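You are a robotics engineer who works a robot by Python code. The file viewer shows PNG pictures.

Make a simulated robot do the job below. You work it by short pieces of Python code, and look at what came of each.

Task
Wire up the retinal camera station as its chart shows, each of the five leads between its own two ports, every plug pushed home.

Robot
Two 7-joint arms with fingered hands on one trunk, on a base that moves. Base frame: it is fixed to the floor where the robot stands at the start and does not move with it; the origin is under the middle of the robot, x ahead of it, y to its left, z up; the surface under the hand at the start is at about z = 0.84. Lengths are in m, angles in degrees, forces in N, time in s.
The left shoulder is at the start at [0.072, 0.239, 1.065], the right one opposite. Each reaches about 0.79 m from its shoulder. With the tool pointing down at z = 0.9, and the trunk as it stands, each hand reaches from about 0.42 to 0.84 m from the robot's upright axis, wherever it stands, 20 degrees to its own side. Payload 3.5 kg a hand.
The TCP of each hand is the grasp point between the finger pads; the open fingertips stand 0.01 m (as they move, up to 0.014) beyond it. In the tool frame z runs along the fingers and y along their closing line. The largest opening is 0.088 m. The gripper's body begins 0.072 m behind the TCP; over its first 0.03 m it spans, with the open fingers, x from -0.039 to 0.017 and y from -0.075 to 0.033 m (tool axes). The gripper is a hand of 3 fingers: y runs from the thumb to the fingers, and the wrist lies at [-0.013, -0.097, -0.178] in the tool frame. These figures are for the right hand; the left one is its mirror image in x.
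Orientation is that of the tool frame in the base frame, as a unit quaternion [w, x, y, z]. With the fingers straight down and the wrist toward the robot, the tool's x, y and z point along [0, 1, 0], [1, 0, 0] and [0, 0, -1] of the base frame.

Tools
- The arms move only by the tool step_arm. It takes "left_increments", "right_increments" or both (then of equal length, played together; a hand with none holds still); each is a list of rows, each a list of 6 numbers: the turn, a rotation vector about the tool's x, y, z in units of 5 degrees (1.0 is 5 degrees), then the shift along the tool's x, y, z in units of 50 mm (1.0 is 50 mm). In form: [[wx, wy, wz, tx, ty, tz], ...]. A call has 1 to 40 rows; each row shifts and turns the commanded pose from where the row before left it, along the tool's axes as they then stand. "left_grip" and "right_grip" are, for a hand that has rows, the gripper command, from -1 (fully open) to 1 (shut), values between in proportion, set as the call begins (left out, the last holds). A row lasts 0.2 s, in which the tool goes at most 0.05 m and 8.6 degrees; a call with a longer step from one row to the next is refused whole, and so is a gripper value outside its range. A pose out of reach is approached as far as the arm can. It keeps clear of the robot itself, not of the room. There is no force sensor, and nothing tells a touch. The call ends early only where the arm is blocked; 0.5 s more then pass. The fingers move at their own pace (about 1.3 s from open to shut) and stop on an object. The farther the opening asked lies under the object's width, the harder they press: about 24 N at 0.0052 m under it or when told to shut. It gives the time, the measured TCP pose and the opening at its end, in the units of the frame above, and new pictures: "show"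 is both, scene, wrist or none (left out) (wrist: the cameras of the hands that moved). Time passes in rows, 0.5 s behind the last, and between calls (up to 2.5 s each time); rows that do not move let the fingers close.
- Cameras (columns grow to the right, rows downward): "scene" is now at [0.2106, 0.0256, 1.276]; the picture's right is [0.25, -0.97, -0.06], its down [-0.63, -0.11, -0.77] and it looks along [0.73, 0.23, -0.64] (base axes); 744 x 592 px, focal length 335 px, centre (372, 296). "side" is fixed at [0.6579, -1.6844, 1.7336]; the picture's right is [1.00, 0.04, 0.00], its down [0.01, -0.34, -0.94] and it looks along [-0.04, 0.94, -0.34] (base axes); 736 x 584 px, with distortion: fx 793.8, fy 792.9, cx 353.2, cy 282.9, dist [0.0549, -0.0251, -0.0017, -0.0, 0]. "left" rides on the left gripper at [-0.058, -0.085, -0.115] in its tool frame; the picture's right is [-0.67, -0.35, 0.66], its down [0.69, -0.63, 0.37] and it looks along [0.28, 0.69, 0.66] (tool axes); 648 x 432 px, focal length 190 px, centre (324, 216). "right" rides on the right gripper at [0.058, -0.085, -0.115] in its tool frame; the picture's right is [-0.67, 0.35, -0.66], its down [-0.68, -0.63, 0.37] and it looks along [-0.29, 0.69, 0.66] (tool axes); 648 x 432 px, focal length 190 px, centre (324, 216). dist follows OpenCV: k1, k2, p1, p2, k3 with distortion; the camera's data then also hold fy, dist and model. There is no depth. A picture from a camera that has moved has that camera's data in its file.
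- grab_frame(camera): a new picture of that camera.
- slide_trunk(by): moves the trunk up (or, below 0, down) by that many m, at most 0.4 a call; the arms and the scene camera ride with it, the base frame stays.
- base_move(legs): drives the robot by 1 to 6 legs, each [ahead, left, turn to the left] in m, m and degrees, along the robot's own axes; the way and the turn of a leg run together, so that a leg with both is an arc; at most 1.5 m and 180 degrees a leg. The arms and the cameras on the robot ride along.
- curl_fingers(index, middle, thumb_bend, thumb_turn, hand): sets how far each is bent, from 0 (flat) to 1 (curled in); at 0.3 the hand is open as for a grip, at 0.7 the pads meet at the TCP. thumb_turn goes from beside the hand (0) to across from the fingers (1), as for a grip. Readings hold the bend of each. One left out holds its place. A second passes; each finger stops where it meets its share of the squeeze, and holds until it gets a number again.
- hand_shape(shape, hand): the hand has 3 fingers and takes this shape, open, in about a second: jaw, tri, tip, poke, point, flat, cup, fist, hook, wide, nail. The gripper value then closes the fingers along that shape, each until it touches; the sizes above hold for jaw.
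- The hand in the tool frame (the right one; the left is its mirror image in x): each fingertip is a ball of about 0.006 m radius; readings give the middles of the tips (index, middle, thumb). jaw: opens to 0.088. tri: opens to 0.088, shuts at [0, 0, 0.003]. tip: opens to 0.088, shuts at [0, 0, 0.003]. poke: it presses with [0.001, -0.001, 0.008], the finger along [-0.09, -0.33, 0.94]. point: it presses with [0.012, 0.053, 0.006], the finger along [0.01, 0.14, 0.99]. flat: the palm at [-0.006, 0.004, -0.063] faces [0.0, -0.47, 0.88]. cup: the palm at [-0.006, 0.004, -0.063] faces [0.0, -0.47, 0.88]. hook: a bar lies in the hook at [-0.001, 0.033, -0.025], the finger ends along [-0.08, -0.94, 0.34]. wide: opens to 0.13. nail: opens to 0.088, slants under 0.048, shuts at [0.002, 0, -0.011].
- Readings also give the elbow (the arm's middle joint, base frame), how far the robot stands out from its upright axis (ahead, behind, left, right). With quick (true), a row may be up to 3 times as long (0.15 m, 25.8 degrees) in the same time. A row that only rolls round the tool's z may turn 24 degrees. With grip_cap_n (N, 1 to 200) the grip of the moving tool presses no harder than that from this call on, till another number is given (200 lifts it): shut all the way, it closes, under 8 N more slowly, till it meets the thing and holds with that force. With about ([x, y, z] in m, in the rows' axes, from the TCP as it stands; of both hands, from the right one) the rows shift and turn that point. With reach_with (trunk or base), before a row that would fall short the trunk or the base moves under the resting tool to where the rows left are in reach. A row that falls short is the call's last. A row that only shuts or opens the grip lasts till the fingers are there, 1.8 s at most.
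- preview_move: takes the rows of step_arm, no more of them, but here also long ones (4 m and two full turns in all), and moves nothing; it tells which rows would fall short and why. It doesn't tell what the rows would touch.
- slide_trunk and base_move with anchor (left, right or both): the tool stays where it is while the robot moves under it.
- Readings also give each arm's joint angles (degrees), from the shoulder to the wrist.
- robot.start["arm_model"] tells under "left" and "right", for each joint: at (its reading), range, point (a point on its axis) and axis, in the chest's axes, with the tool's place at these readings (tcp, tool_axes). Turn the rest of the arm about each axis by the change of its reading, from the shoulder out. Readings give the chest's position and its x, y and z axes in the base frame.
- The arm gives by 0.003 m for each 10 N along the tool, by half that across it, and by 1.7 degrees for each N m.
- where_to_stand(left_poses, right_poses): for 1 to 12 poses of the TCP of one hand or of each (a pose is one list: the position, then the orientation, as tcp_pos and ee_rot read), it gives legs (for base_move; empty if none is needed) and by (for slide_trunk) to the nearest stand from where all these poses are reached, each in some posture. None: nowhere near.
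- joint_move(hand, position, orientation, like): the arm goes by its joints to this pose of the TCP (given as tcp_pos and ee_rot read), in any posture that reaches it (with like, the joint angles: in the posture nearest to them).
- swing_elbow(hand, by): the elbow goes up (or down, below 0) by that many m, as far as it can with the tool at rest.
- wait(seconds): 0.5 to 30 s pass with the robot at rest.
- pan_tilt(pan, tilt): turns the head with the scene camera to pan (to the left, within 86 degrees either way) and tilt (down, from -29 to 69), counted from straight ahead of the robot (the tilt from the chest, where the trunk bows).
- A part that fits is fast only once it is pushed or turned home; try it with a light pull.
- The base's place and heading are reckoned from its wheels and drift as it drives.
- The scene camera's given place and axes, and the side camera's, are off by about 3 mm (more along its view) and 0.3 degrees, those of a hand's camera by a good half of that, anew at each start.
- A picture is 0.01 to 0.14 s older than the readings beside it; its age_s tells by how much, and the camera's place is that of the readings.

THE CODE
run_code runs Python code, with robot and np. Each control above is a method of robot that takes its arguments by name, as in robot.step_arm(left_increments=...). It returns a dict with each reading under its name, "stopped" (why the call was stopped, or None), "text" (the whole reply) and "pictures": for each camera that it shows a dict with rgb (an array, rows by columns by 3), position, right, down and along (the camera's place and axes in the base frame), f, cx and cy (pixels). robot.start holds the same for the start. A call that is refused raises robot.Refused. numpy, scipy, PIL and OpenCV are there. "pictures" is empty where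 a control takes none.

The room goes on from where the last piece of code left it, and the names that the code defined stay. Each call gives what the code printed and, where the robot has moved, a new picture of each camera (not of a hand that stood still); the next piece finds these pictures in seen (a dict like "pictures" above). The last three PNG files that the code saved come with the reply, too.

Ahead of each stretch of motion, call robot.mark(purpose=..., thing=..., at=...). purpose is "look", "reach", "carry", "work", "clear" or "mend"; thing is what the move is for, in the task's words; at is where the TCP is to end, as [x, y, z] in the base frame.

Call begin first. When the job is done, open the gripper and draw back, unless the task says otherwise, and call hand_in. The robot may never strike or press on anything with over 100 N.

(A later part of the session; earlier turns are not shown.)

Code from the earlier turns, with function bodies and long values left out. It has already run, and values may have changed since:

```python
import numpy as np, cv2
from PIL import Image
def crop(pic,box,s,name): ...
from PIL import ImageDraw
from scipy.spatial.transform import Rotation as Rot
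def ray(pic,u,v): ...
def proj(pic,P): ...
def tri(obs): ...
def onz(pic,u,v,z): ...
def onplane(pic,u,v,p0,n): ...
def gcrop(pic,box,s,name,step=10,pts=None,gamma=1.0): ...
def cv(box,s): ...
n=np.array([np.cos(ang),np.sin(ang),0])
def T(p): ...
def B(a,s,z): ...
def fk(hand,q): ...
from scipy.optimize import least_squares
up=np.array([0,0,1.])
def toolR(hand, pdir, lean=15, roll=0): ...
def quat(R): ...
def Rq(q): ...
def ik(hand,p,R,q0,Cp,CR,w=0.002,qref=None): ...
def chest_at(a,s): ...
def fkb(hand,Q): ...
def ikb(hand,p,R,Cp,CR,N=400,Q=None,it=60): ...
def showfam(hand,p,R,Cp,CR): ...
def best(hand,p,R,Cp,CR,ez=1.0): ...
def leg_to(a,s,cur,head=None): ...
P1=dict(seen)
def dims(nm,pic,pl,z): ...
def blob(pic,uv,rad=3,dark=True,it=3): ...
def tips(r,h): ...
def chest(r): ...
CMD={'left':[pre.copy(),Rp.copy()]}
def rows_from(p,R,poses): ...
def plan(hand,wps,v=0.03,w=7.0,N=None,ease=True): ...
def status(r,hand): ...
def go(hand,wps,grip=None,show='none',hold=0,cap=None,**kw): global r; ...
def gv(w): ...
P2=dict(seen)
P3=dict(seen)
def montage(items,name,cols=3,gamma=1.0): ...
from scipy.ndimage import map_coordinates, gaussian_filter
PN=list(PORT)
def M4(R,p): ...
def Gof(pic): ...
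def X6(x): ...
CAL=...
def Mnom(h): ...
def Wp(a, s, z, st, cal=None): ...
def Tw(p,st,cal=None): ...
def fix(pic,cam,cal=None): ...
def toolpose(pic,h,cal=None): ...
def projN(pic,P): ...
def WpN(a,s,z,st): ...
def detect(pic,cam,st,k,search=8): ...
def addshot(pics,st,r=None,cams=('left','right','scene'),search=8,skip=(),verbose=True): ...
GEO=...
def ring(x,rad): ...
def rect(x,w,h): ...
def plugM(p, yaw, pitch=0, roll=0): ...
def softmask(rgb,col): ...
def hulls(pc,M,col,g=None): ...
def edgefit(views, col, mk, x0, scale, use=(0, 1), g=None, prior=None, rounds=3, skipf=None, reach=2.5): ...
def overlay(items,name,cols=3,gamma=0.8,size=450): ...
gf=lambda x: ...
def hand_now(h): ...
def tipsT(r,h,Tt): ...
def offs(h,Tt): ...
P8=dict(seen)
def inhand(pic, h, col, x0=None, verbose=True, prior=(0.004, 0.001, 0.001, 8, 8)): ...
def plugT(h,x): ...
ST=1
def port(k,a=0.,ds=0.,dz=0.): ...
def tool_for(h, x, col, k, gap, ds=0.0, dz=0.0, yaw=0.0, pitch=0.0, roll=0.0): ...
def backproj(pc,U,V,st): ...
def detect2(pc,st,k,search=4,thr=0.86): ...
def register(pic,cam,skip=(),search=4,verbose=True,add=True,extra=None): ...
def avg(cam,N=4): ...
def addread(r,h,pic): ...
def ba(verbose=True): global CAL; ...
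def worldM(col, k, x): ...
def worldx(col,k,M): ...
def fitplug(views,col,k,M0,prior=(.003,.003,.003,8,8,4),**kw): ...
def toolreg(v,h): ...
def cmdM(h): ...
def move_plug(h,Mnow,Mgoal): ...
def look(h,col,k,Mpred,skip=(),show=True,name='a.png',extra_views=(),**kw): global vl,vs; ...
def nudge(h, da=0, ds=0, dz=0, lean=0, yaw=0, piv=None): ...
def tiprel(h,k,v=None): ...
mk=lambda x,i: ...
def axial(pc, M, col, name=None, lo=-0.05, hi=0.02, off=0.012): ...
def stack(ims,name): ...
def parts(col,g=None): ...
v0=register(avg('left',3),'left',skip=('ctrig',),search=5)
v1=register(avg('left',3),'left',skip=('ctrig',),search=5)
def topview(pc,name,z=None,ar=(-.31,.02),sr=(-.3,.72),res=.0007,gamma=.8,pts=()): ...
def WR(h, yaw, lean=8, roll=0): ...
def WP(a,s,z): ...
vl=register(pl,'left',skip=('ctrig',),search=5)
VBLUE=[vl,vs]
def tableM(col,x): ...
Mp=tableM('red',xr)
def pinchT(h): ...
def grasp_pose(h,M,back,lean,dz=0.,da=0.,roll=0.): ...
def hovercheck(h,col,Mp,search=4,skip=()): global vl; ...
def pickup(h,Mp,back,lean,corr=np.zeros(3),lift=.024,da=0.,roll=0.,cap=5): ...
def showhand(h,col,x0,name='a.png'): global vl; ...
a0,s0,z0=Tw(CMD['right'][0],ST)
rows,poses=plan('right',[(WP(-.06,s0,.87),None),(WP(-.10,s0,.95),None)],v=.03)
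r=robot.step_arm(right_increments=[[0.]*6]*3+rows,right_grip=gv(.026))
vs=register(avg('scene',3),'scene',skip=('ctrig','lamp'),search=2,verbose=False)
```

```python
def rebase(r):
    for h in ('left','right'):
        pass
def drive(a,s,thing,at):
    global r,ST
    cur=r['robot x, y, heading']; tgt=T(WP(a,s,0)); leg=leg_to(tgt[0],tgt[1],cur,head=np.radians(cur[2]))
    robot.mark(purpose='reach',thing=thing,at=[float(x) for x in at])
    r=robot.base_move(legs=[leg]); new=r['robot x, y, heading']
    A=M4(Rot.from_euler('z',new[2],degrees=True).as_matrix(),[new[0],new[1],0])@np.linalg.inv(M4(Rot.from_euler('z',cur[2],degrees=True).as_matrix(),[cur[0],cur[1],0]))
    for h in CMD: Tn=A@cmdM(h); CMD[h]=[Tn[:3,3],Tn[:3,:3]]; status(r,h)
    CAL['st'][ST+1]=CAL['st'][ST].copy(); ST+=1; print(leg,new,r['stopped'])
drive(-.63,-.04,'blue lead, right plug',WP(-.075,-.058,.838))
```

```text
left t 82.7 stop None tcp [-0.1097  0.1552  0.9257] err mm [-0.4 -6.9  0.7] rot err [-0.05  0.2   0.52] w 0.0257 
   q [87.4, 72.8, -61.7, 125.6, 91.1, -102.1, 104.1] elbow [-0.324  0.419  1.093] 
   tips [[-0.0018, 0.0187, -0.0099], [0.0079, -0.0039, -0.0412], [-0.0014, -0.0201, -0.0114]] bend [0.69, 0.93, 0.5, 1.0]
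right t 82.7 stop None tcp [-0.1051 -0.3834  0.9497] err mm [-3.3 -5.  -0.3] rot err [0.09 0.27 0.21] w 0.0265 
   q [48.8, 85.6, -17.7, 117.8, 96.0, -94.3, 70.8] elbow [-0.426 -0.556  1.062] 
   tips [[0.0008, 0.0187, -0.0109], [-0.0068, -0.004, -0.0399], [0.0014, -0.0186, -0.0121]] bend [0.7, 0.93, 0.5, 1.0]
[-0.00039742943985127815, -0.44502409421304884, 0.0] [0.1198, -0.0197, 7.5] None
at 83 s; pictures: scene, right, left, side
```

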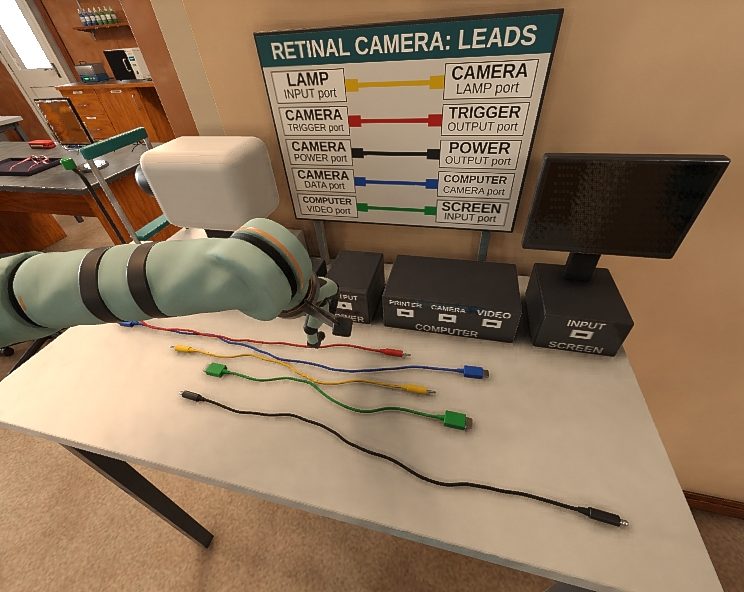

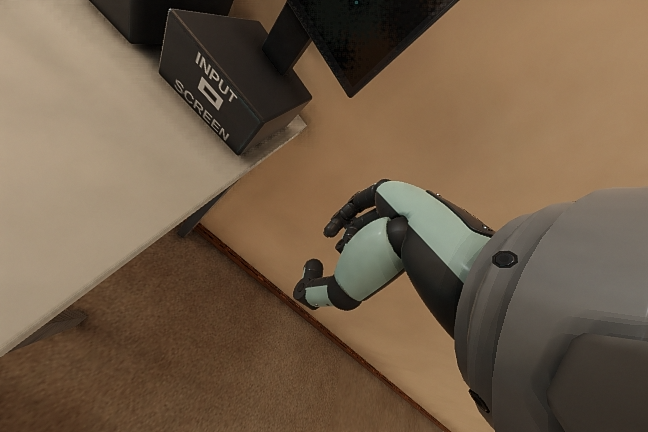

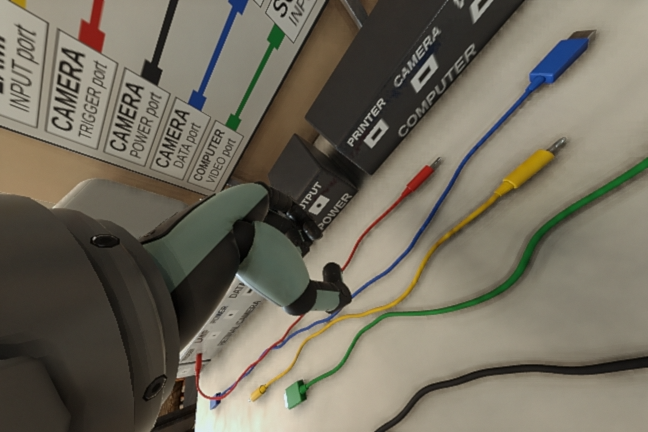

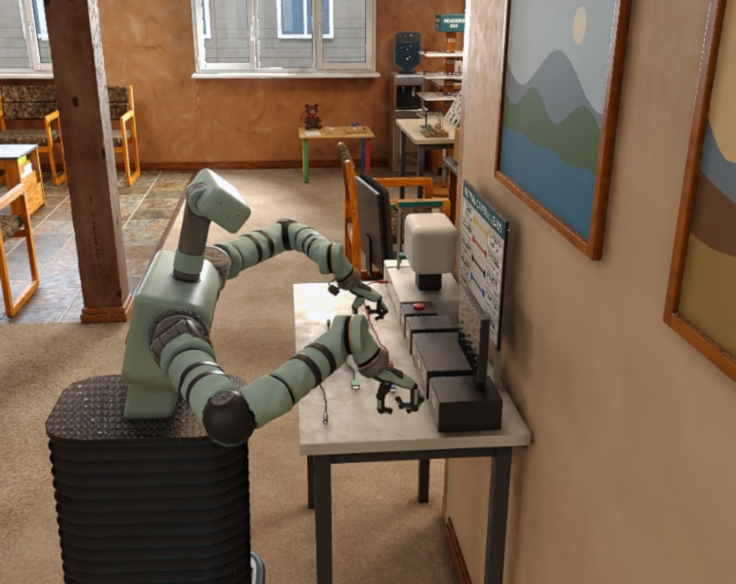

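```python
def resync(h,pic):
    Tt=toolpose(pic,h); R=Rot.from_matrix([Tt[:3,:3],Rq(r[h+'_ee_rot'])]).mean().as_matrix(); CMD[h]=[(Tt[:3,3]+np.array(r[h+'_tcp_pos']))/2,R]
def newstand(skips={}):
    global PS
    PS={c:avg(c,4) for c in ('left','right','scene')}
    for h in ('left','right'): resync(h,PS[h]); addread(r,h,PS[h])
    pc=fix(PS['scene'],'scene'); ds=[]
    for k in PN:
        o=detect2(pc,ST,k,9,.9) if k not in skips.get('scene',()) else None
        if o is not None:
            s,z=backproj(pc,np.array(o[0][0]),np.array(o[0][1]),ST); ds.append([float(s-CAL['s'][k]),float(z-CAL['z'])]); print(k,np.round(np.array(ds[-1])*1e3,1),end='; ')
    m=np.median(ds,0); CAL['st'][ST]=CAL['st'][ST]+[m[1]*1.05,m[0],0]; print()
    for c in PS: register(PS[c],c,search=5,skip=skips.get(c,()))
    ba()
    return {c:register(PS[c],c,search=3,add=False,skip=skips.get(c,())) for c in PS}
VS=newstand({'scene':('ctrig','lamp','clamp','cpow','cdata','trig','pow'),'left':('ctrig',)})
topview(VS['scene'],'b.png',sr=(-.3,.4),res=.0005,ar=(-.31,.02))
```

```text
print [ 3.9 -0.5]; ccam [ 3.9 -0.4]; video [ 3.8 -0.3]; screen [ 4.3 -0.3]; 
left before {'clamp': [-0.0, 0.2], 'cpow': [-0.1, 0.1], 'cdata': [-0.5, 0.2], 'pow': [0.3, -0.9], 'print': [0.5, -1.5], 'ccam': [0.5, -1.8]} after [[-0.1, 0.0], [-0.0, -0.0], [0.4, -0.3], [-0.1, 0.2], [-0.1, 0.2], [0.1, -0.1]] dx [-0.3  1.   1.2  0.6  0.4  1.4]
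right before {'screen': [0.2, -0.9]} after [[-0.0, 0.0]] dx [-0.2  0.5  0.2 -0.7 -0.1 -0.5]
scene before {'print': [-0.0, 0.1], 'ccam': [0.1, 0.1], 'video': [0.0, 0.0], 'screen': [-0.4, -0.1]} after [[0.0, -0.0], [-0.1, -0.0], [-0.1, -0.0], [0.2, 0.1]] dx [-0.2 -0.1 -0.5  0.2  0.4  0.5]
rms ports 0.48 tips [[-1.1, -0.1], [0.1, -0.7], [0.2, -0.9], [2.0, -0.0], [0.9, -0.5], [-0.3, -0.1]] reads [1.17 1.33 0.92 0.67 0.88 0.67]
E left [ 2.7 -1.4  2.  -0.9  0.3  1.5] +- [0.4 0.3 0.5 1.1 0.6 0.9]
E right [ 2.2  0.2 -0.5 -1.4 -3.4 -3.1] +- [0.7 0.6 0.7 1.8 2.  1.3]
E scene [ 0.6  0.7  2.7  0.2 -0.9 -0.7] +- [0.8 1.9 0.7 3.2 1.2 1.2]
dM {'left': [-0.3, -0.0, 0.1, -0.5, -0.2, -0.2], 'right': [-0.3, -0.6, -0.0, 0.2, 0.2, -0.2]} z 0.8813 0.0005
{'lamp': 0.6688, 'ctrig': 0.5848, 'clamp': 0.5107, 'cpow': 0.4366, 'cdata': 0.3625, 'trig': 0.2683, 'pow': 0.1681, 'print': 0.0578, 'ccam': -0.0123, 'video': -0.0824, 'screen': -0.2127} {0: [-0.0031, 0.0, 0.0027], 1: [-0.0049, -0.0035, 0.0028], 2: [-0.0059, -0.0, 0.005]}
left before {'clamp': [-0.0, -0.4], 'cpow': [-0.2, -0.3], 'cdata': [-0.5, -0.1], 'pow': [-0.1, -0.8], 'print': [0.1, -1.1], 'ccam': [0.2, -1.3]} after [[-0.2, 0.1], [0.0, -0.0], [0.3, -0.3], [-0.1, 0.2], [-0.0, 0.0], [0.0, -0.0]] dx [ 0.1  0.6  0.7 -0.8  0.1  0.3]
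right before {'screen': [-0.2, -0.8]} after [[0.0, 0.0]] dx [ 0.   0.4  0.3 -0.6  0.2 -0.3]
scene before {'print': [-0.3, -0.0], 'ccam': [-0.2, 0.1], 'video': [-0.2, 0.1], 'screen': [-0.2, 0.1]} after [[0.1, 0.1], [-0.1, -0.0], [0.0, -0.0], [-0.0, -0.0]] dx [ 0.1 -0.   0.1 -0.   0.3 -0.6]
at 83 s; pictures: b.png
```

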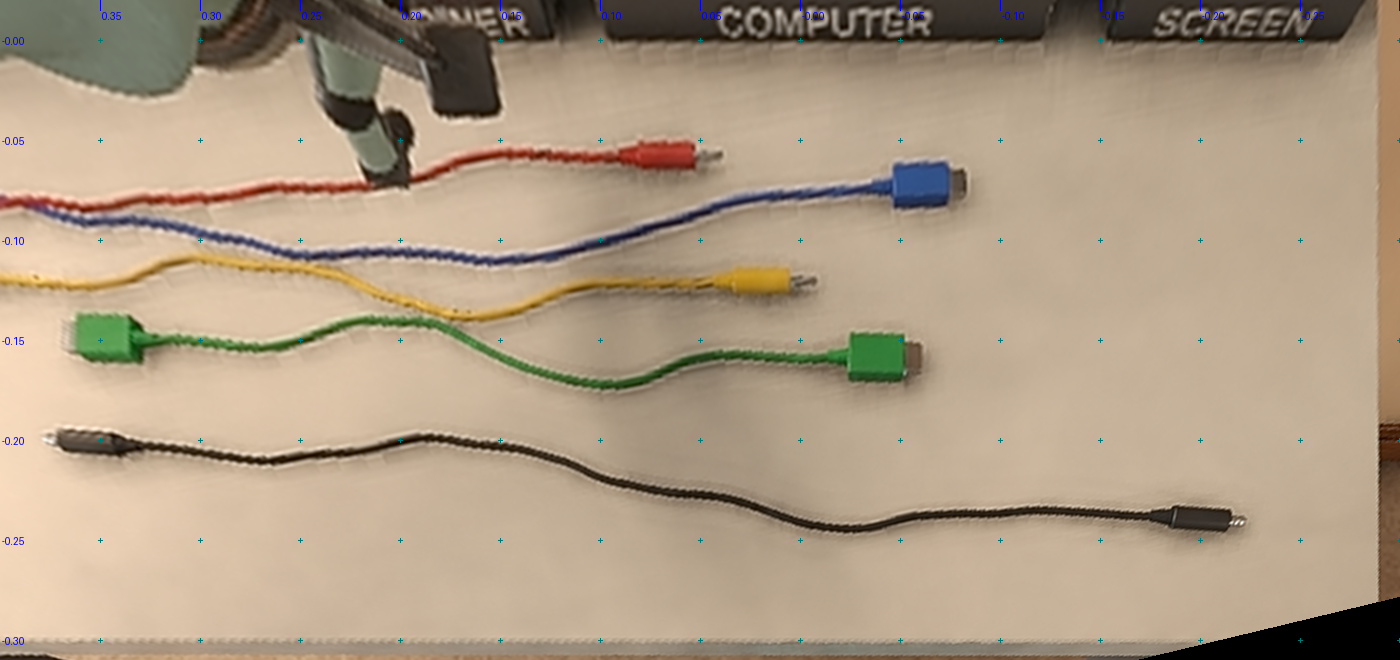

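```python
def standM(st): o=Wp(0,0,0,st); ea=Wp(1,0,0,st)-o; return M4(np.array([ea,np.cross(up,ea),up]).T,o)
def to_cur(v,st):
    C=standM(ST)@np.linalg.inv(standM(st))@Gof(v); o=dict(v); o.update(position=C[:3,3],right=C[:3,0],down=C[:3,1],along=C[:3,2]); return o
def edgefit(views,col,mk,x0,scale,use=(0,1),g=None,prior=None,rounds=3,skipf=None,reach=2.5,bias=.25,extra=None):
    x=np.r_[x0,np.zeros(len(views))].astype(float); xi=x.copy(); nx=len(x0)
    prior=np.r_[prior if prior is not None else np.array(scale)*10,[bias]*len(views)]; scale=np.r_[scale,[.2]*len(views)]
    imgs=[gaussian_filter(pc['rgb'].astype(float),(.4,.4,0)) for pc in views]
    for rd in range(rounds):
        E=[]
        for vi,pc in enumerate(views):
            gg=g(x[:nx]) if g else None
            Hs=hulls(pc,mk(x[:nx],vi),col,gg); img=imgs[vi]; HU=[cv2.convexHull(h.astype(np.float32)) for h in Hs]
            c=Hs[0].mean(0).astype(int); med=np.percentile(img[max(0,c[1]-25):c[1]+25,max(0,c[0]-25):c[0]+25].mean(2),70)
            for pi in use:
                hi=cv2.convexHull(Hs[pi].astype(np.float32),returnPoints=False)[:,0]; cen=Hs[pi].mean(0)
                for i,j in zip(hi,np.roll(hi,-1)):
                    d=Hs[pi][j]-Hs[pi][i]; ln=np.linalg.norm(d)
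                    if ln<.05: continue
                    nn=np.array([d[1],-d[0]])/ln; nn*=np.sign(nn@(Hs[pi][i]-cen)); m=max(1,int(ln))
                    for f in (np.arange(m)+.5)/m:
                        p=Hs[pi][i]+f*d
                        if any(cv2.pointPolygonTest(HU[k],tuple(map(float,p)),True)>-1.3 for k in range(3) if k!=pi and (k!=2 or cv2.pointPolygonTest(HU[0],tuple(map(float,p)),True)<9) and not (k==2 and pi==0 and GEO[col]['k']=='f')): continue
                        if pi==1 and i>=24 and j>=24: continue
                        if skipf and skipf(vi,p): continue
                        rc=reach if rd<2 else min(reach,1.2)
                        tt=np.arange(-rc-1.6,rc+1.61,.2); q=p+tt[:,None]*nn
                        pr=np.stack([map_coordinates(img[...,c_],[q[:,1],q[:,0]],order=1,mode='nearest') for c_ in range(3)],-1)
                        if col=='black': f_=-pr.mean(1); thr=.25*med
                        else:
                            ch={'red':[1,-1,0],'blue':[-1,0,1],'green':[-1,1,0],'yellow':[.5,.5,-1]}[col]; f_=pr@np.array(ch,float); thr=14
                        gr=-np.gradient(f_); k=np.argmax(gr[8:-8])+8
                        drop=f_[k-6]-f_[k+6]; out=pr[k+8]
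                        if drop<thr or (k in (8,len(gr)-9) and rd>=2): continue
                        if out.mean()<OCC['dark']*med: continue
                        if out[1]>out[0]*1.02+1 and col!='green': continue   # pale green thumb
                        if col=='green' and out[1]>out[0]*1.05+2: continue
                        w=np.clip(gr[k-5:k+6],0,None)**2; te=(w*tt[k-5:k+6]).sum()/w.sum()
                        E.append((vi,pi,i,j,f,p+te*nn,nn,min(1,ln/m)**.5))
        def res(z):
            gg=g(z[:nx]) if g else None; HH=[hulls(pc,mk(z[:nx],vi),col,gg) for vi,pc in enumerate(views)]
            o=[w*((HH[vi][pi][i]*(1-f)+HH[vi][pi][j]*f-e)@nn+z[nx+vi])/.3 for vi,pi,i,j,f,e,nn,w in E]
            return np.r_[o,extra(z[:nx]) if extra else []]
        def full(z):
            a=res(z); a=np.sign(a)*np.sqrt(np.log1p(a*a)); return np.r_[a,(z-xi)/prior]
        s=least_squares(full,x,x_scale=scale); x=s.x
    sd_=np.sqrt(np.diag(np.linalg.inv(s.jac.T@s.jac))); global LASTE; LASTE=E
    print('edges',[sum(e[0]==i for e in E) for i in range(len(views))],'med',np.round(np.median(abs(res(x)[:len(E)]))*.3,2) if E else None,'x',np.round(x[:nx],4).tolist(),'sd',np.round(sd_[:nx],4).tolist(),'bias',np.round(x[nx:],2))
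    return x[:nx]
OCC={'dark':.5}
def overlay(items,name,cols=3,gamma=0.8,size=450,edges=False):
    ims=[]
    for vi,(pc,M,col,hw,*ex) in enumerate(items):
        Hs=hulls(pc,M,col); c=proj(pc,M[:3,3]-0.010*M[:3,0]); box=(int(c[0])-hw,int(c[1])-hw,int(c[0])+hw,int(c[1])+hw); s=max(1,size//(2*hw))
        a=(255*(pc['rgb']/255.)**gamma).astype(np.uint8); im=Image.fromarray(a).crop(box).resize((2*hw*s,2*hw*s),Image.BICUBIC); d=ImageDraw.Draw(im)
        for H in Hs:
            Z=(H-box[:2]+.5)*s
            if len(H)==8:
                for i,j in [(0,1),(1,2),(2,3),(3,0),(4,5),(5,6),(6,7),(7,4),(0,4),(1,5),(2,6),(3,7)]: d.line([tuple(Z[i]),tuple(Z[j])],fill=(0,255,255) if col!='blue' else (255,255,0))
            else:
                h=cv2.convexHull(Z.astype(np.float32))[:,0]; d.line([tuple(p) for p in np.vstack([h,h[:1]])],fill=(0,255,255) if col!='blue' else (255,255,0))
        for p in (ex[0] if ex else []):
            X,Y=(proj(pc,p)-box[:2]+.5)*s; d.line([X-5,Y,X+5,Y],fill=(255,0,255));d.line([X,Y-5,X,Y+5],fill=(255,0,255))
        if edges:
            for e in LASTE:
                if e[0]==vi: X,Y=(e[5]-box[:2]+.5)*s; d.ellipse([X-1.5,Y-1.5,X+1.5,Y+1.5],fill=(255,255,255))
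        d.text((2,2),f'{box[:2]} x{s}',fill=(255,255,0)); ims.append(im)
    w=max(i.width for i in ims);rows=(len(ims)+cols-1)//cols; Mo=Image.new('RGB',(w*min(cols,len(ims)),w*rows))
    for i,im in enumerate(ims): Mo.paste(im,((i%cols)*w,(i//cols)*w))
    Mo.save(name)
vb=[to_cur(v,1) for v in (v0,v1,VBLUE[0],VBLUE[1])]
gb=lambda x:dict(GEO['blue'],w=x[4],h=x[5],L=x[6])
xb=edgefit(vb,'blue',lambda x,i:tableM('blue',x),[-.0835,.605,90,.8445,.016,.008,.028],[.001,.001,1,.001,.001,.001,.001],g=gb,rounds=5,reach=3.5)
GEO['blue'].update(w=round(xb[4],4),h=round(xb[5],4))
overlay([(v,tableM('blue',xb),'blue',hw) for v,hw in zip(vb,[40,40,25,20])],'a.png',cols=2,size=640,edges=True)
vg=[to_cur(fix(P['left'],'left'),1) for P in (P2,P3,P8)]+[to_cur(fix(P1['scene'],'scene'),1),VS['scene']]
gg_=lambda x:dict(GEO['green'],w=x[4],h=x[5],L=x[6])
xg=edgefit(vg,'green',lambda x,i:tableM('green',x),[-.151,.358,90,.8455,.020,.010,.028],[.001,.001,1,.001,.001,.001,.001],g=gg_,rounds=5,reach=3.5)
GEO['green'].update(w=round(xg[4],4),h=round(xg[5],4))
overlay([(v,tableM('green',xg),'green',hw) for v,hw in zip(vg[:4],[35,55,55,25])],'b.png',cols=2,size=660,edges=True)
```

```text
edges [112, 111, 70, 46] med 0.14 x [-0.0823, 0.6041, 90.8538, 0.8437, 0.0161, 0.0082, 0.027] sd [0.0, 0.0001, 0.0953, 0.0001, 0.0001, 0.0003, 0.0002] bias [ 0.09  0.1  -0.16 -0.07]
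edges [71, 130, 94, 67, 46] med 0.14 x [-0.15, 0.3576, 88.5518, 0.8454, 0.0186, 0.0083, 0.0258] sd [0.0, 0.0001, 0.0677, 0.0001, 0.0001, 0.0002, 0.0001] bias [ 0.17  0.84 -0.39 -0.06 -0.16]
at 83 s; pictures: a.png, b.png
```

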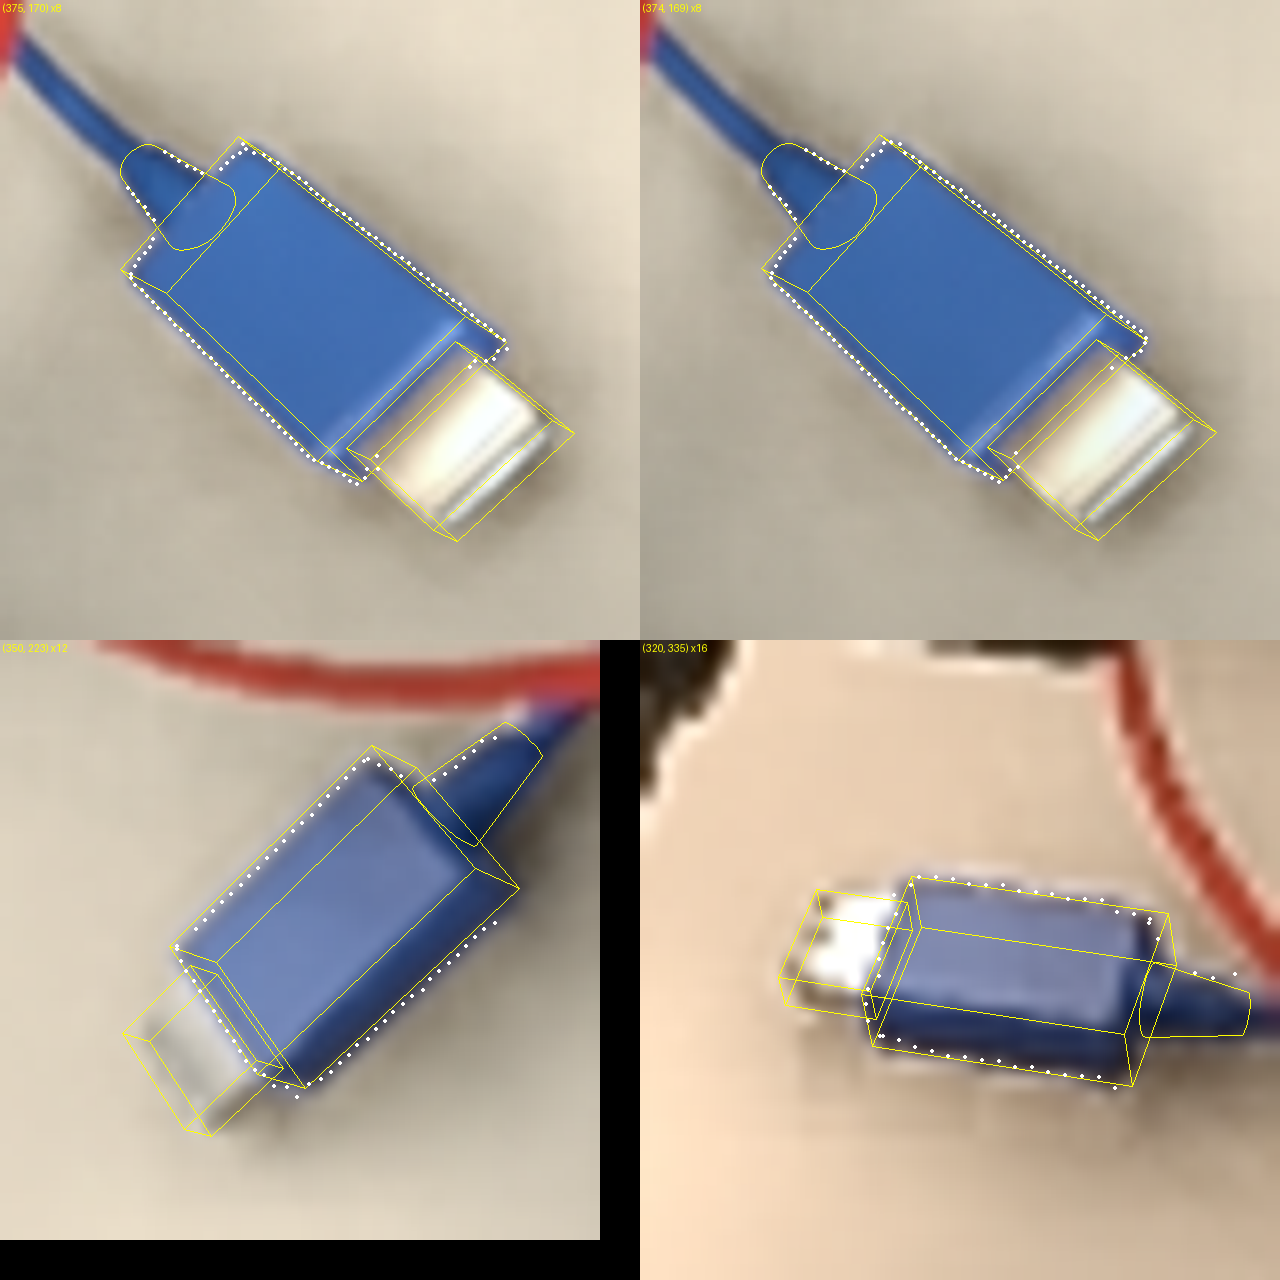

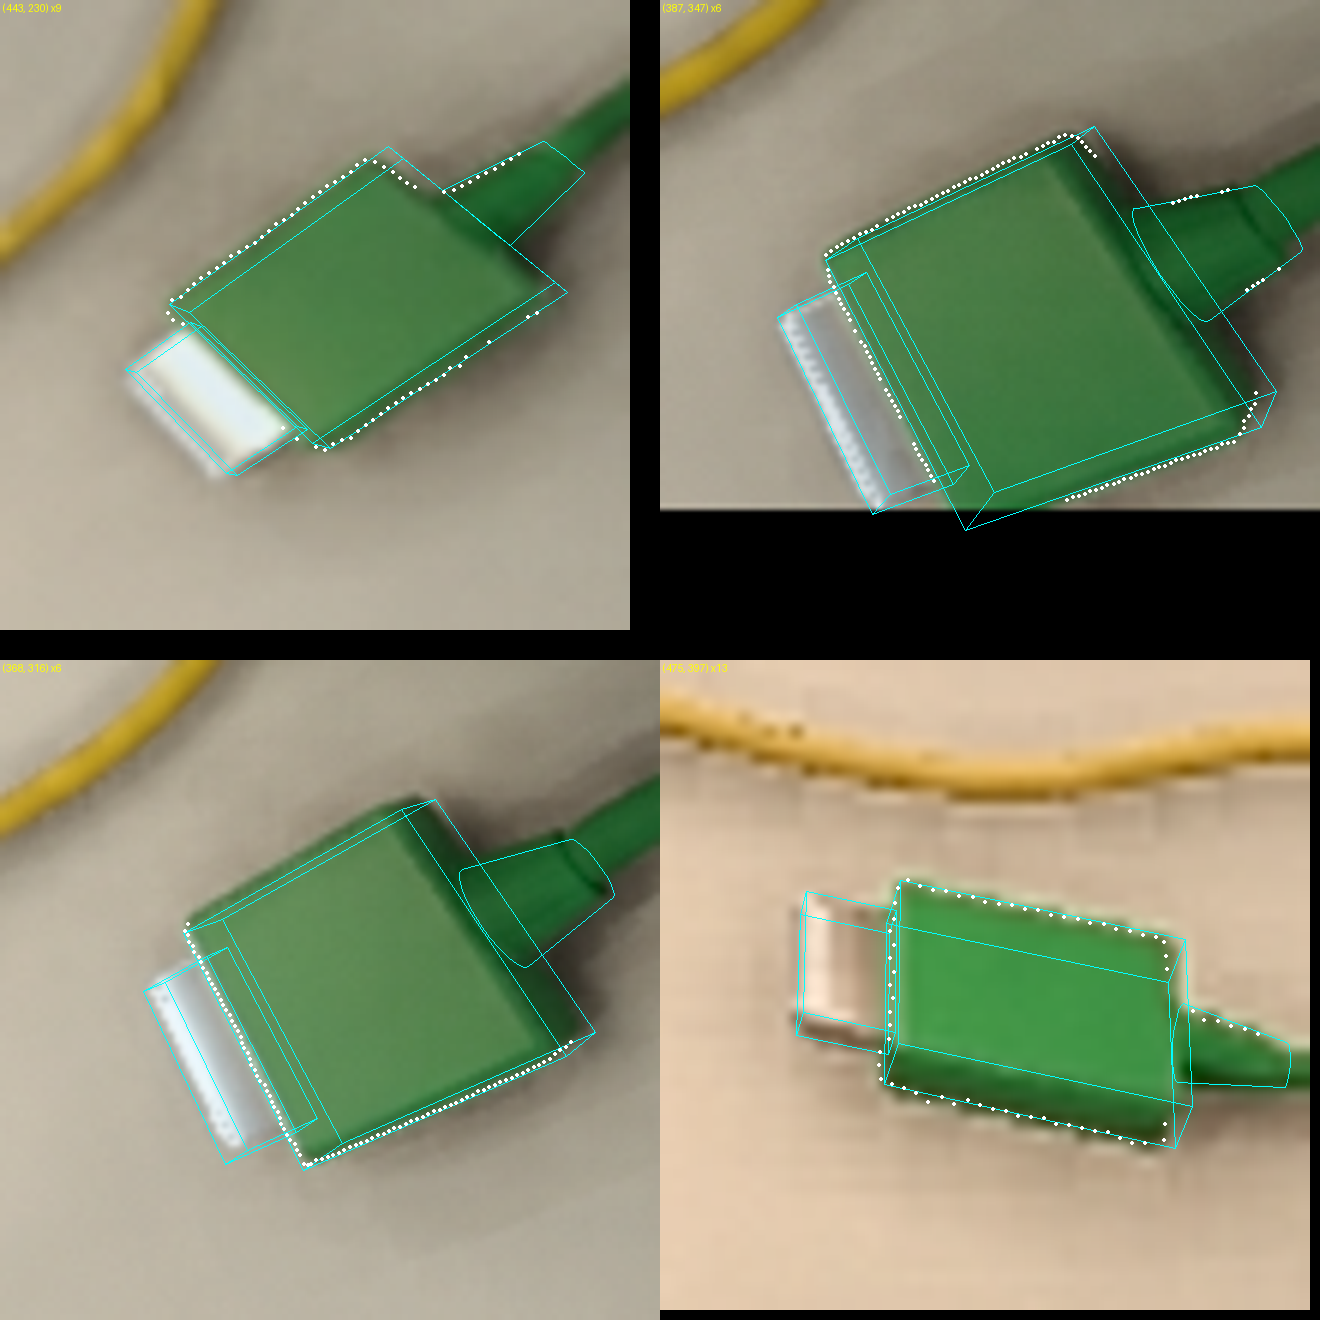

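```python
_d=np.array([[np.cos(a)*np.cos(b),np.sin(a)*np.cos(b),np.sin(b)] for b in np.radians([0,30,60]) for a in np.radians([0,30,60,90])]+[[0,0,1.]])
_sg=np.array([[i,j,k] for i in (1,-1) for j in (1,-1) for k in (1,-1)])
def rbox(L,w,h,rho): return (_sg[:,None]*(np.array([L/2,w/2,h/2])-rho+rho*_d[None])).reshape(-1,3)-[L/2,0,0]
def parts(col,g=None):
    g=g or GEO[col]; Lb=g['L']; rel=(ring(-Lb,g['r1']),ring(-Lb-.010,g['r2']))
    if g['k']=='r': return [(ring(0,g['w']/2),ring(-Lb,g['w']/2)),rel,(ring(0,g['pw']/2),ring(g['pin'],g['pw']/2))]
    return [(rbox(Lb,g['w'],g['h'],g.get('rho',.0015)),),rel,(rect(0,g['pw'],g['ph']),rect(g['pin'],g['pw'],g['ph']))]
def fitdims(col,vs_,x0):
    nv=len(vs_); g=lambda x:dict(GEO[col],w=x[4],h=x[5],L=x[6],rho=x[7],r1=x[8],r2=x[9])
    def mk(x,i):
        M=tableM(col,x[:4]); M[:3,3]+=x[10+2*i]*vs_[i]['right']+x[11+2*i]*vs_[i]['down']; return M
    x=edgefit(vs_,col,mk,list(x0)+[0]*(2*nv),[.001,.001,1,.001]+[.001]*(6+2*nv),g=g,rounds=6,reach=3.5,prior=[.003,.003,5,.001,.002,.002,.002,.0005,.001,.001]+[.0007]*(2*nv),bias=.15)
    GEO[col].update({k:round(float(v),4) for k,v in zip(['w','h','L','rho','r1','r2'],x[4:10])}); print(GEO[col]); return x,mk
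OCC['dark']=.4
x,mk=fitdims('blue',vb,[-.0823,.6041,90.8,.8445,.017,.009,.027,.0015,.0036,.0022])
overlay([(v,mk(x,i),'blue',hw) for i,(v,hw) in enumerate(zip(vb,[40,40,25,20]))],'a.png',cols=2,size=640,edges=True)
x,mk=fitdims('green',vg,[-.150,.3576,89.5,.8455,.020,.010,.026,.0015,.004,.0028])
overlay([(v,mk(x,i),'green',hw) for i,(v,hw) in enumerate(zip(vg[:4],[35,55,55,25]))],'b.png',cols=2,size=660,edges=True)
```

```text
edges [113, 113, 77, 54] med 0.09 x [-0.0824, 0.6046, 90.7537, 0.8441, 0.0164, 0.0094, 0.0274, 0.0013, 0.0038, 0.0024, -0.0001, 0.0002, -0.0001, 0.0001, 0.0006, 0.0003, 0.0003, -0.0001] sd [0.0004, 0.0004, 0.0952, 0.0006, 0.0001, 0.0003, 0.0003, 0.0002, 0.0002, 0.0001, 0.0004, 0.0004, 0.0004, 0.0004, 0.0004, 0.0004, 0.0004, 0.0004] bias [-0.02 -0.01 -0.04 -0.05]
{'k': 'f', 'w': 0.0164, 'h': 0.0094, 'pin': 0.01, 'pw': 0.012, 'ph': 0.0045, 'L': 0.0274, 'r1': 0.0038, 'r2': 0.0024, 'rho': 0.0013}
edges [84, 160, 165, 81, 60] med 0.11 x [-0.1499, 0.3579, 88.5944, 0.8457, 0.0193, 0.0098, 0.0274, 0.0018, 0.0037, 0.0024, -0.0006, 0.0005, -0.0003, 0.0002, 0.0002, -0.0008, 0.0, 0.0004, 0.0002, 0.0001] sd [0.0003, 0.0004, 0.0538, 0.0006, 0.0001, 0.0002, 0.0002, 0.0001, 0.0001, 0.0001, 0.0004, 0.0003, 0.0003, 0.0004, 0.0003, 0.0004, 0.0004, 0.0003, 0.0004, 0.0004] bias [-0.15  0.09  0.13 -0.16 -0.16]
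{'k': 'f', 'w': 0.0193, 'h': 0.0098, 'pin': 0.009, 'pw': 0.014, 'ph': 0.0045, 'L': 0.0274, 'r1': 0.0037, 'r2': 0.0024, 'rho': 0.0018}
at 83 s; pictures: a.png, b.png
```

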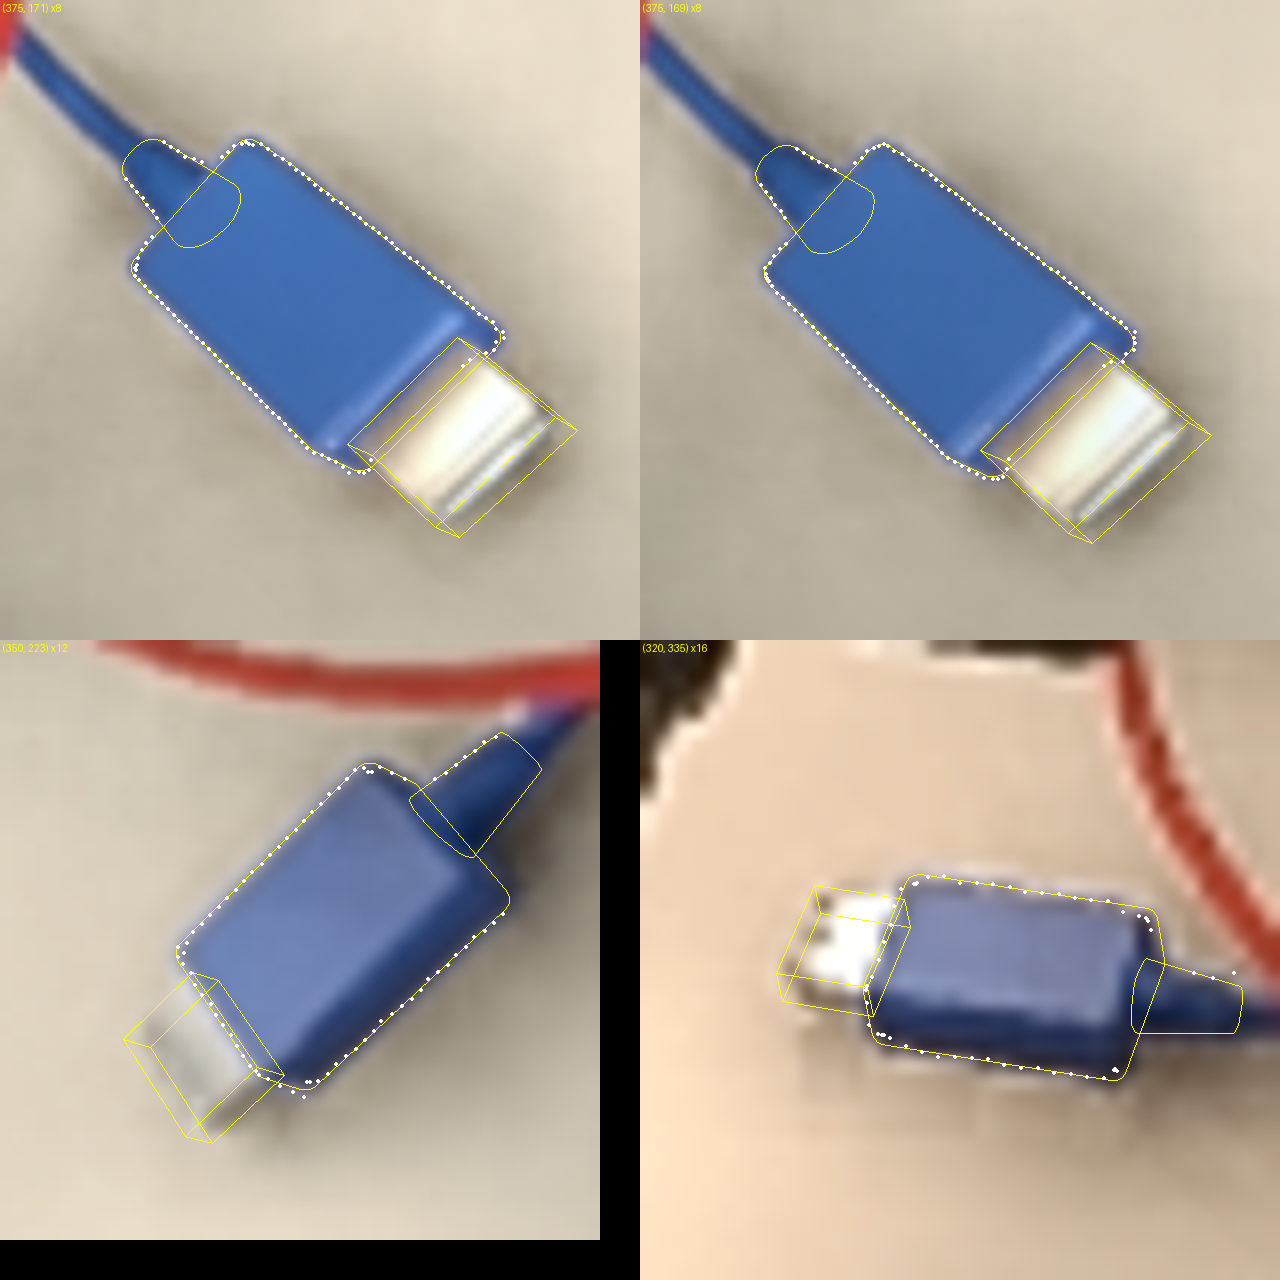

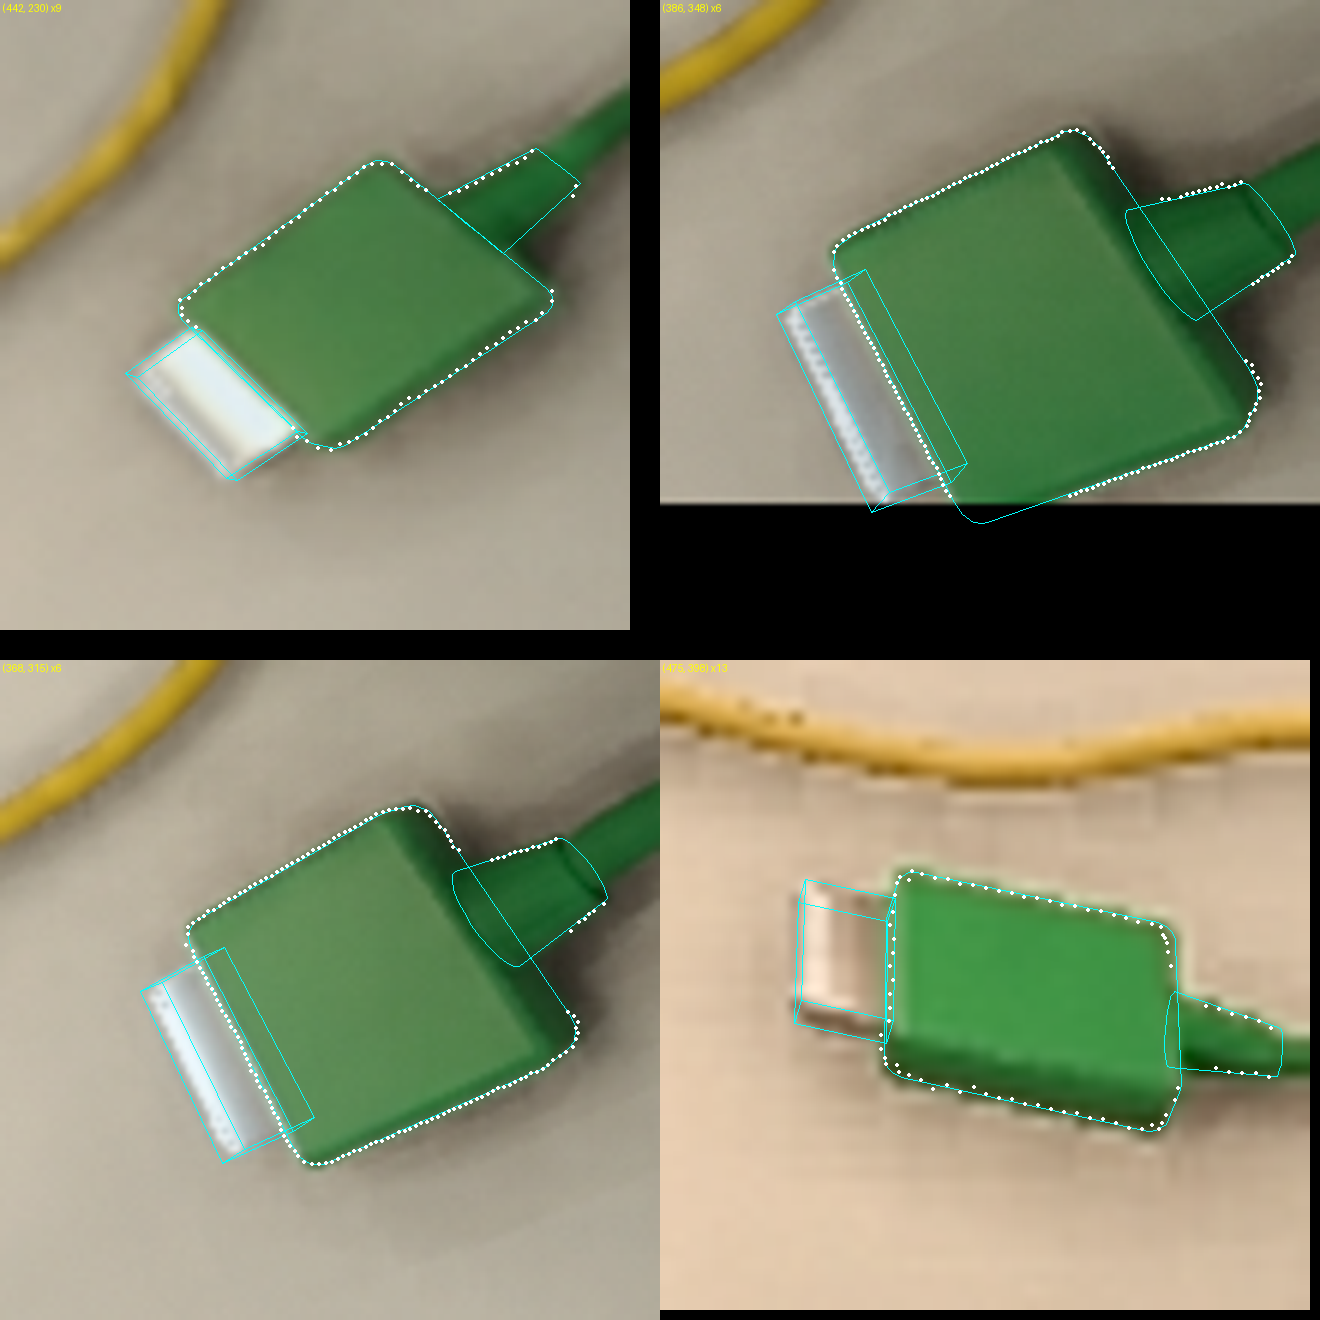

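```python
VS={c:register(avg(c,4),c,search=3,add=False,skip=('ctrig',)) for c in ('left','right','scene')}
topview(VS['scene'],'a.png',sr=(-.35,.45),ar=(-.31,.03),res=.0006)
xb=edgefit([VS['scene'],VS['left']],'blue',lambda x,i:tableM('blue',x),[-.074,-.074,-90],[.001,.001,1],rounds=4)
xg=edgefit([VS['scene'],VS['left']],'green',lambda x,i:tableM('green',x),[-.160,-.051,-90],[.001,.001,1],rounds=4)
overlay([(VS[c],tableM('blue',xb),'blue',25) for c in ('scene','left','right')]+[(VS[c],tableM('green',xg),'green',25) for c in ('scene','left','right')],'b.png')
Image.fromarray(VS['scene']['rgb'].astype(np.uint8)).resize((1116,888),Image.BICUBIC).save('c.png')
```

```text
left before {'clamp': [-0.0, -0.4], 'cpow': [-0.2, -0.3], 'cdata': [-0.6, -0.1], 'pow': [-0.1, -0.8], 'print': [0.1, -1.1], 'ccam': [0.2, -1.3]} after [[-0.2, 0.1], [0.0, -0.0], [0.3, -0.3], [-0.1, 0.2], [-0.0, 0.1], [0.0, -0.0]] dx [ 0.1  0.6  0.7 -0.8  0.1  0.3]
right before {'screen': [-0.2, -0.8]} after [[0.0, 0.0]] dx [ 0.   0.4  0.3 -0.6  0.2 -0.3]
scene before {'pow': [-0.2, -0.1], 'print': [-0.3, -0.0], 'ccam': [-0.2, 0.1], 'video': [-0.2, 0.1], 'screen': [-0.2, 0.1]} after [[-0.0, 0.1], [0.1, 0.0], [-0.0, -0.0], [0.0, -0.0], [-0.0, -0.0]] dx [ 0.1 -0.   0.  -0.2  0.3 -0.9]
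edges [61, 154] med 0.12 x [-0.0732, -0.0727, -87.7553] sd [0.0, 0.0001, 0.1414] bias [-0.06 -0.09]
Traceback (most recent call last):
  File "code73", line 4, in <module>
    xg=edgefit([VS['scene'],VS['left']],'green',lambda x,i:tableM('green',x),[-.160,-.051,-90],[.001,.001,1],rounds=4)
  File "code67", line 14, in edgefit
    c=Hs[0].mean(0).astype(int); med=np.percentile(img[max(0,c[1]-25):c[1]+25,max(0,c[0]-25):c[0]+25].mean(2),70)
                                     ~~~~~~~~~~~~~^^^^^^^^^^^^^^^^^^^^^^^^^^^^^^^^^^^^^^^^^^^^^^^^^^^^^^^^^^^^^^^
IndexError: index -1 is out of bounds for axis 0 with size 0
at 83 s; pictures: a.png
```

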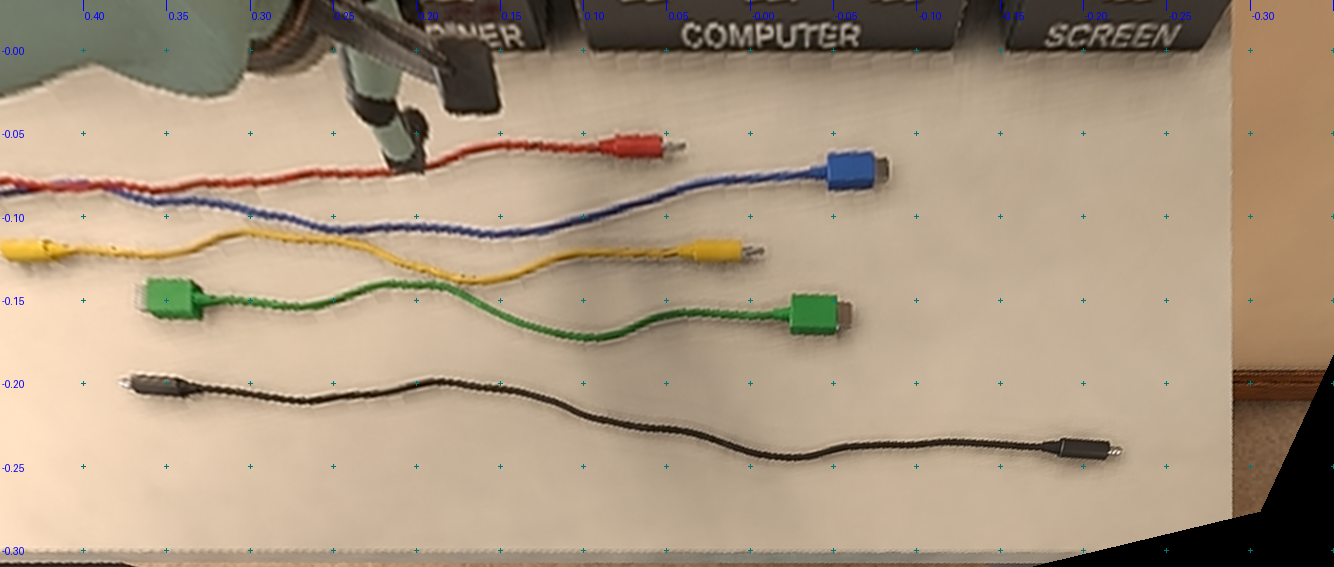

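```python
xg=edgefit([VS['scene']],'green',lambda x,i:tableM('green',x),[-.160,-.051,-90],[.001,.001,1],rounds=4)
xgl=edgefit([VS['scene']],'green',lambda x,i:tableM('green',x),[-.150,.358,88.6],[.001,.001,1],rounds=4)
overlay([(VS[c],tableM('blue',xb),'blue',25) for c in ('scene','left')]+[(VS['scene'],tableM('green',xg),'green',25),(VS['scene'],tableM('green',xgl),'green',25)],'b.png',cols=4,size=360)
Image.fromarray(VS['scene']['rgb'].astype(np.uint8)).resize((1116,888),Image.BICUBIC).save('c.png')
montage([(VS['scene'],port(k),16,12) for k in ('print','ccam','video','screen')]+[(VS['left'],port(k),16,12) for k in ('print','ccam','video')]+[(VS['right'],port('screen'),16,12)],'a.png',cols=4,gamma=.6)
```

```text
edges [75] med 0.11 x [-0.1602, -0.0514, -91.6556] sd [0.0001, 0.0001, 0.3789] bias [-0.02]
edges [61] med 0.15 x [-0.1496, 0.3578, 87.3462] sd [0.0002, 0.0002, 0.6365] bias [-0.19]
at 83 s; pictures: b.png, c.png, a.png
```

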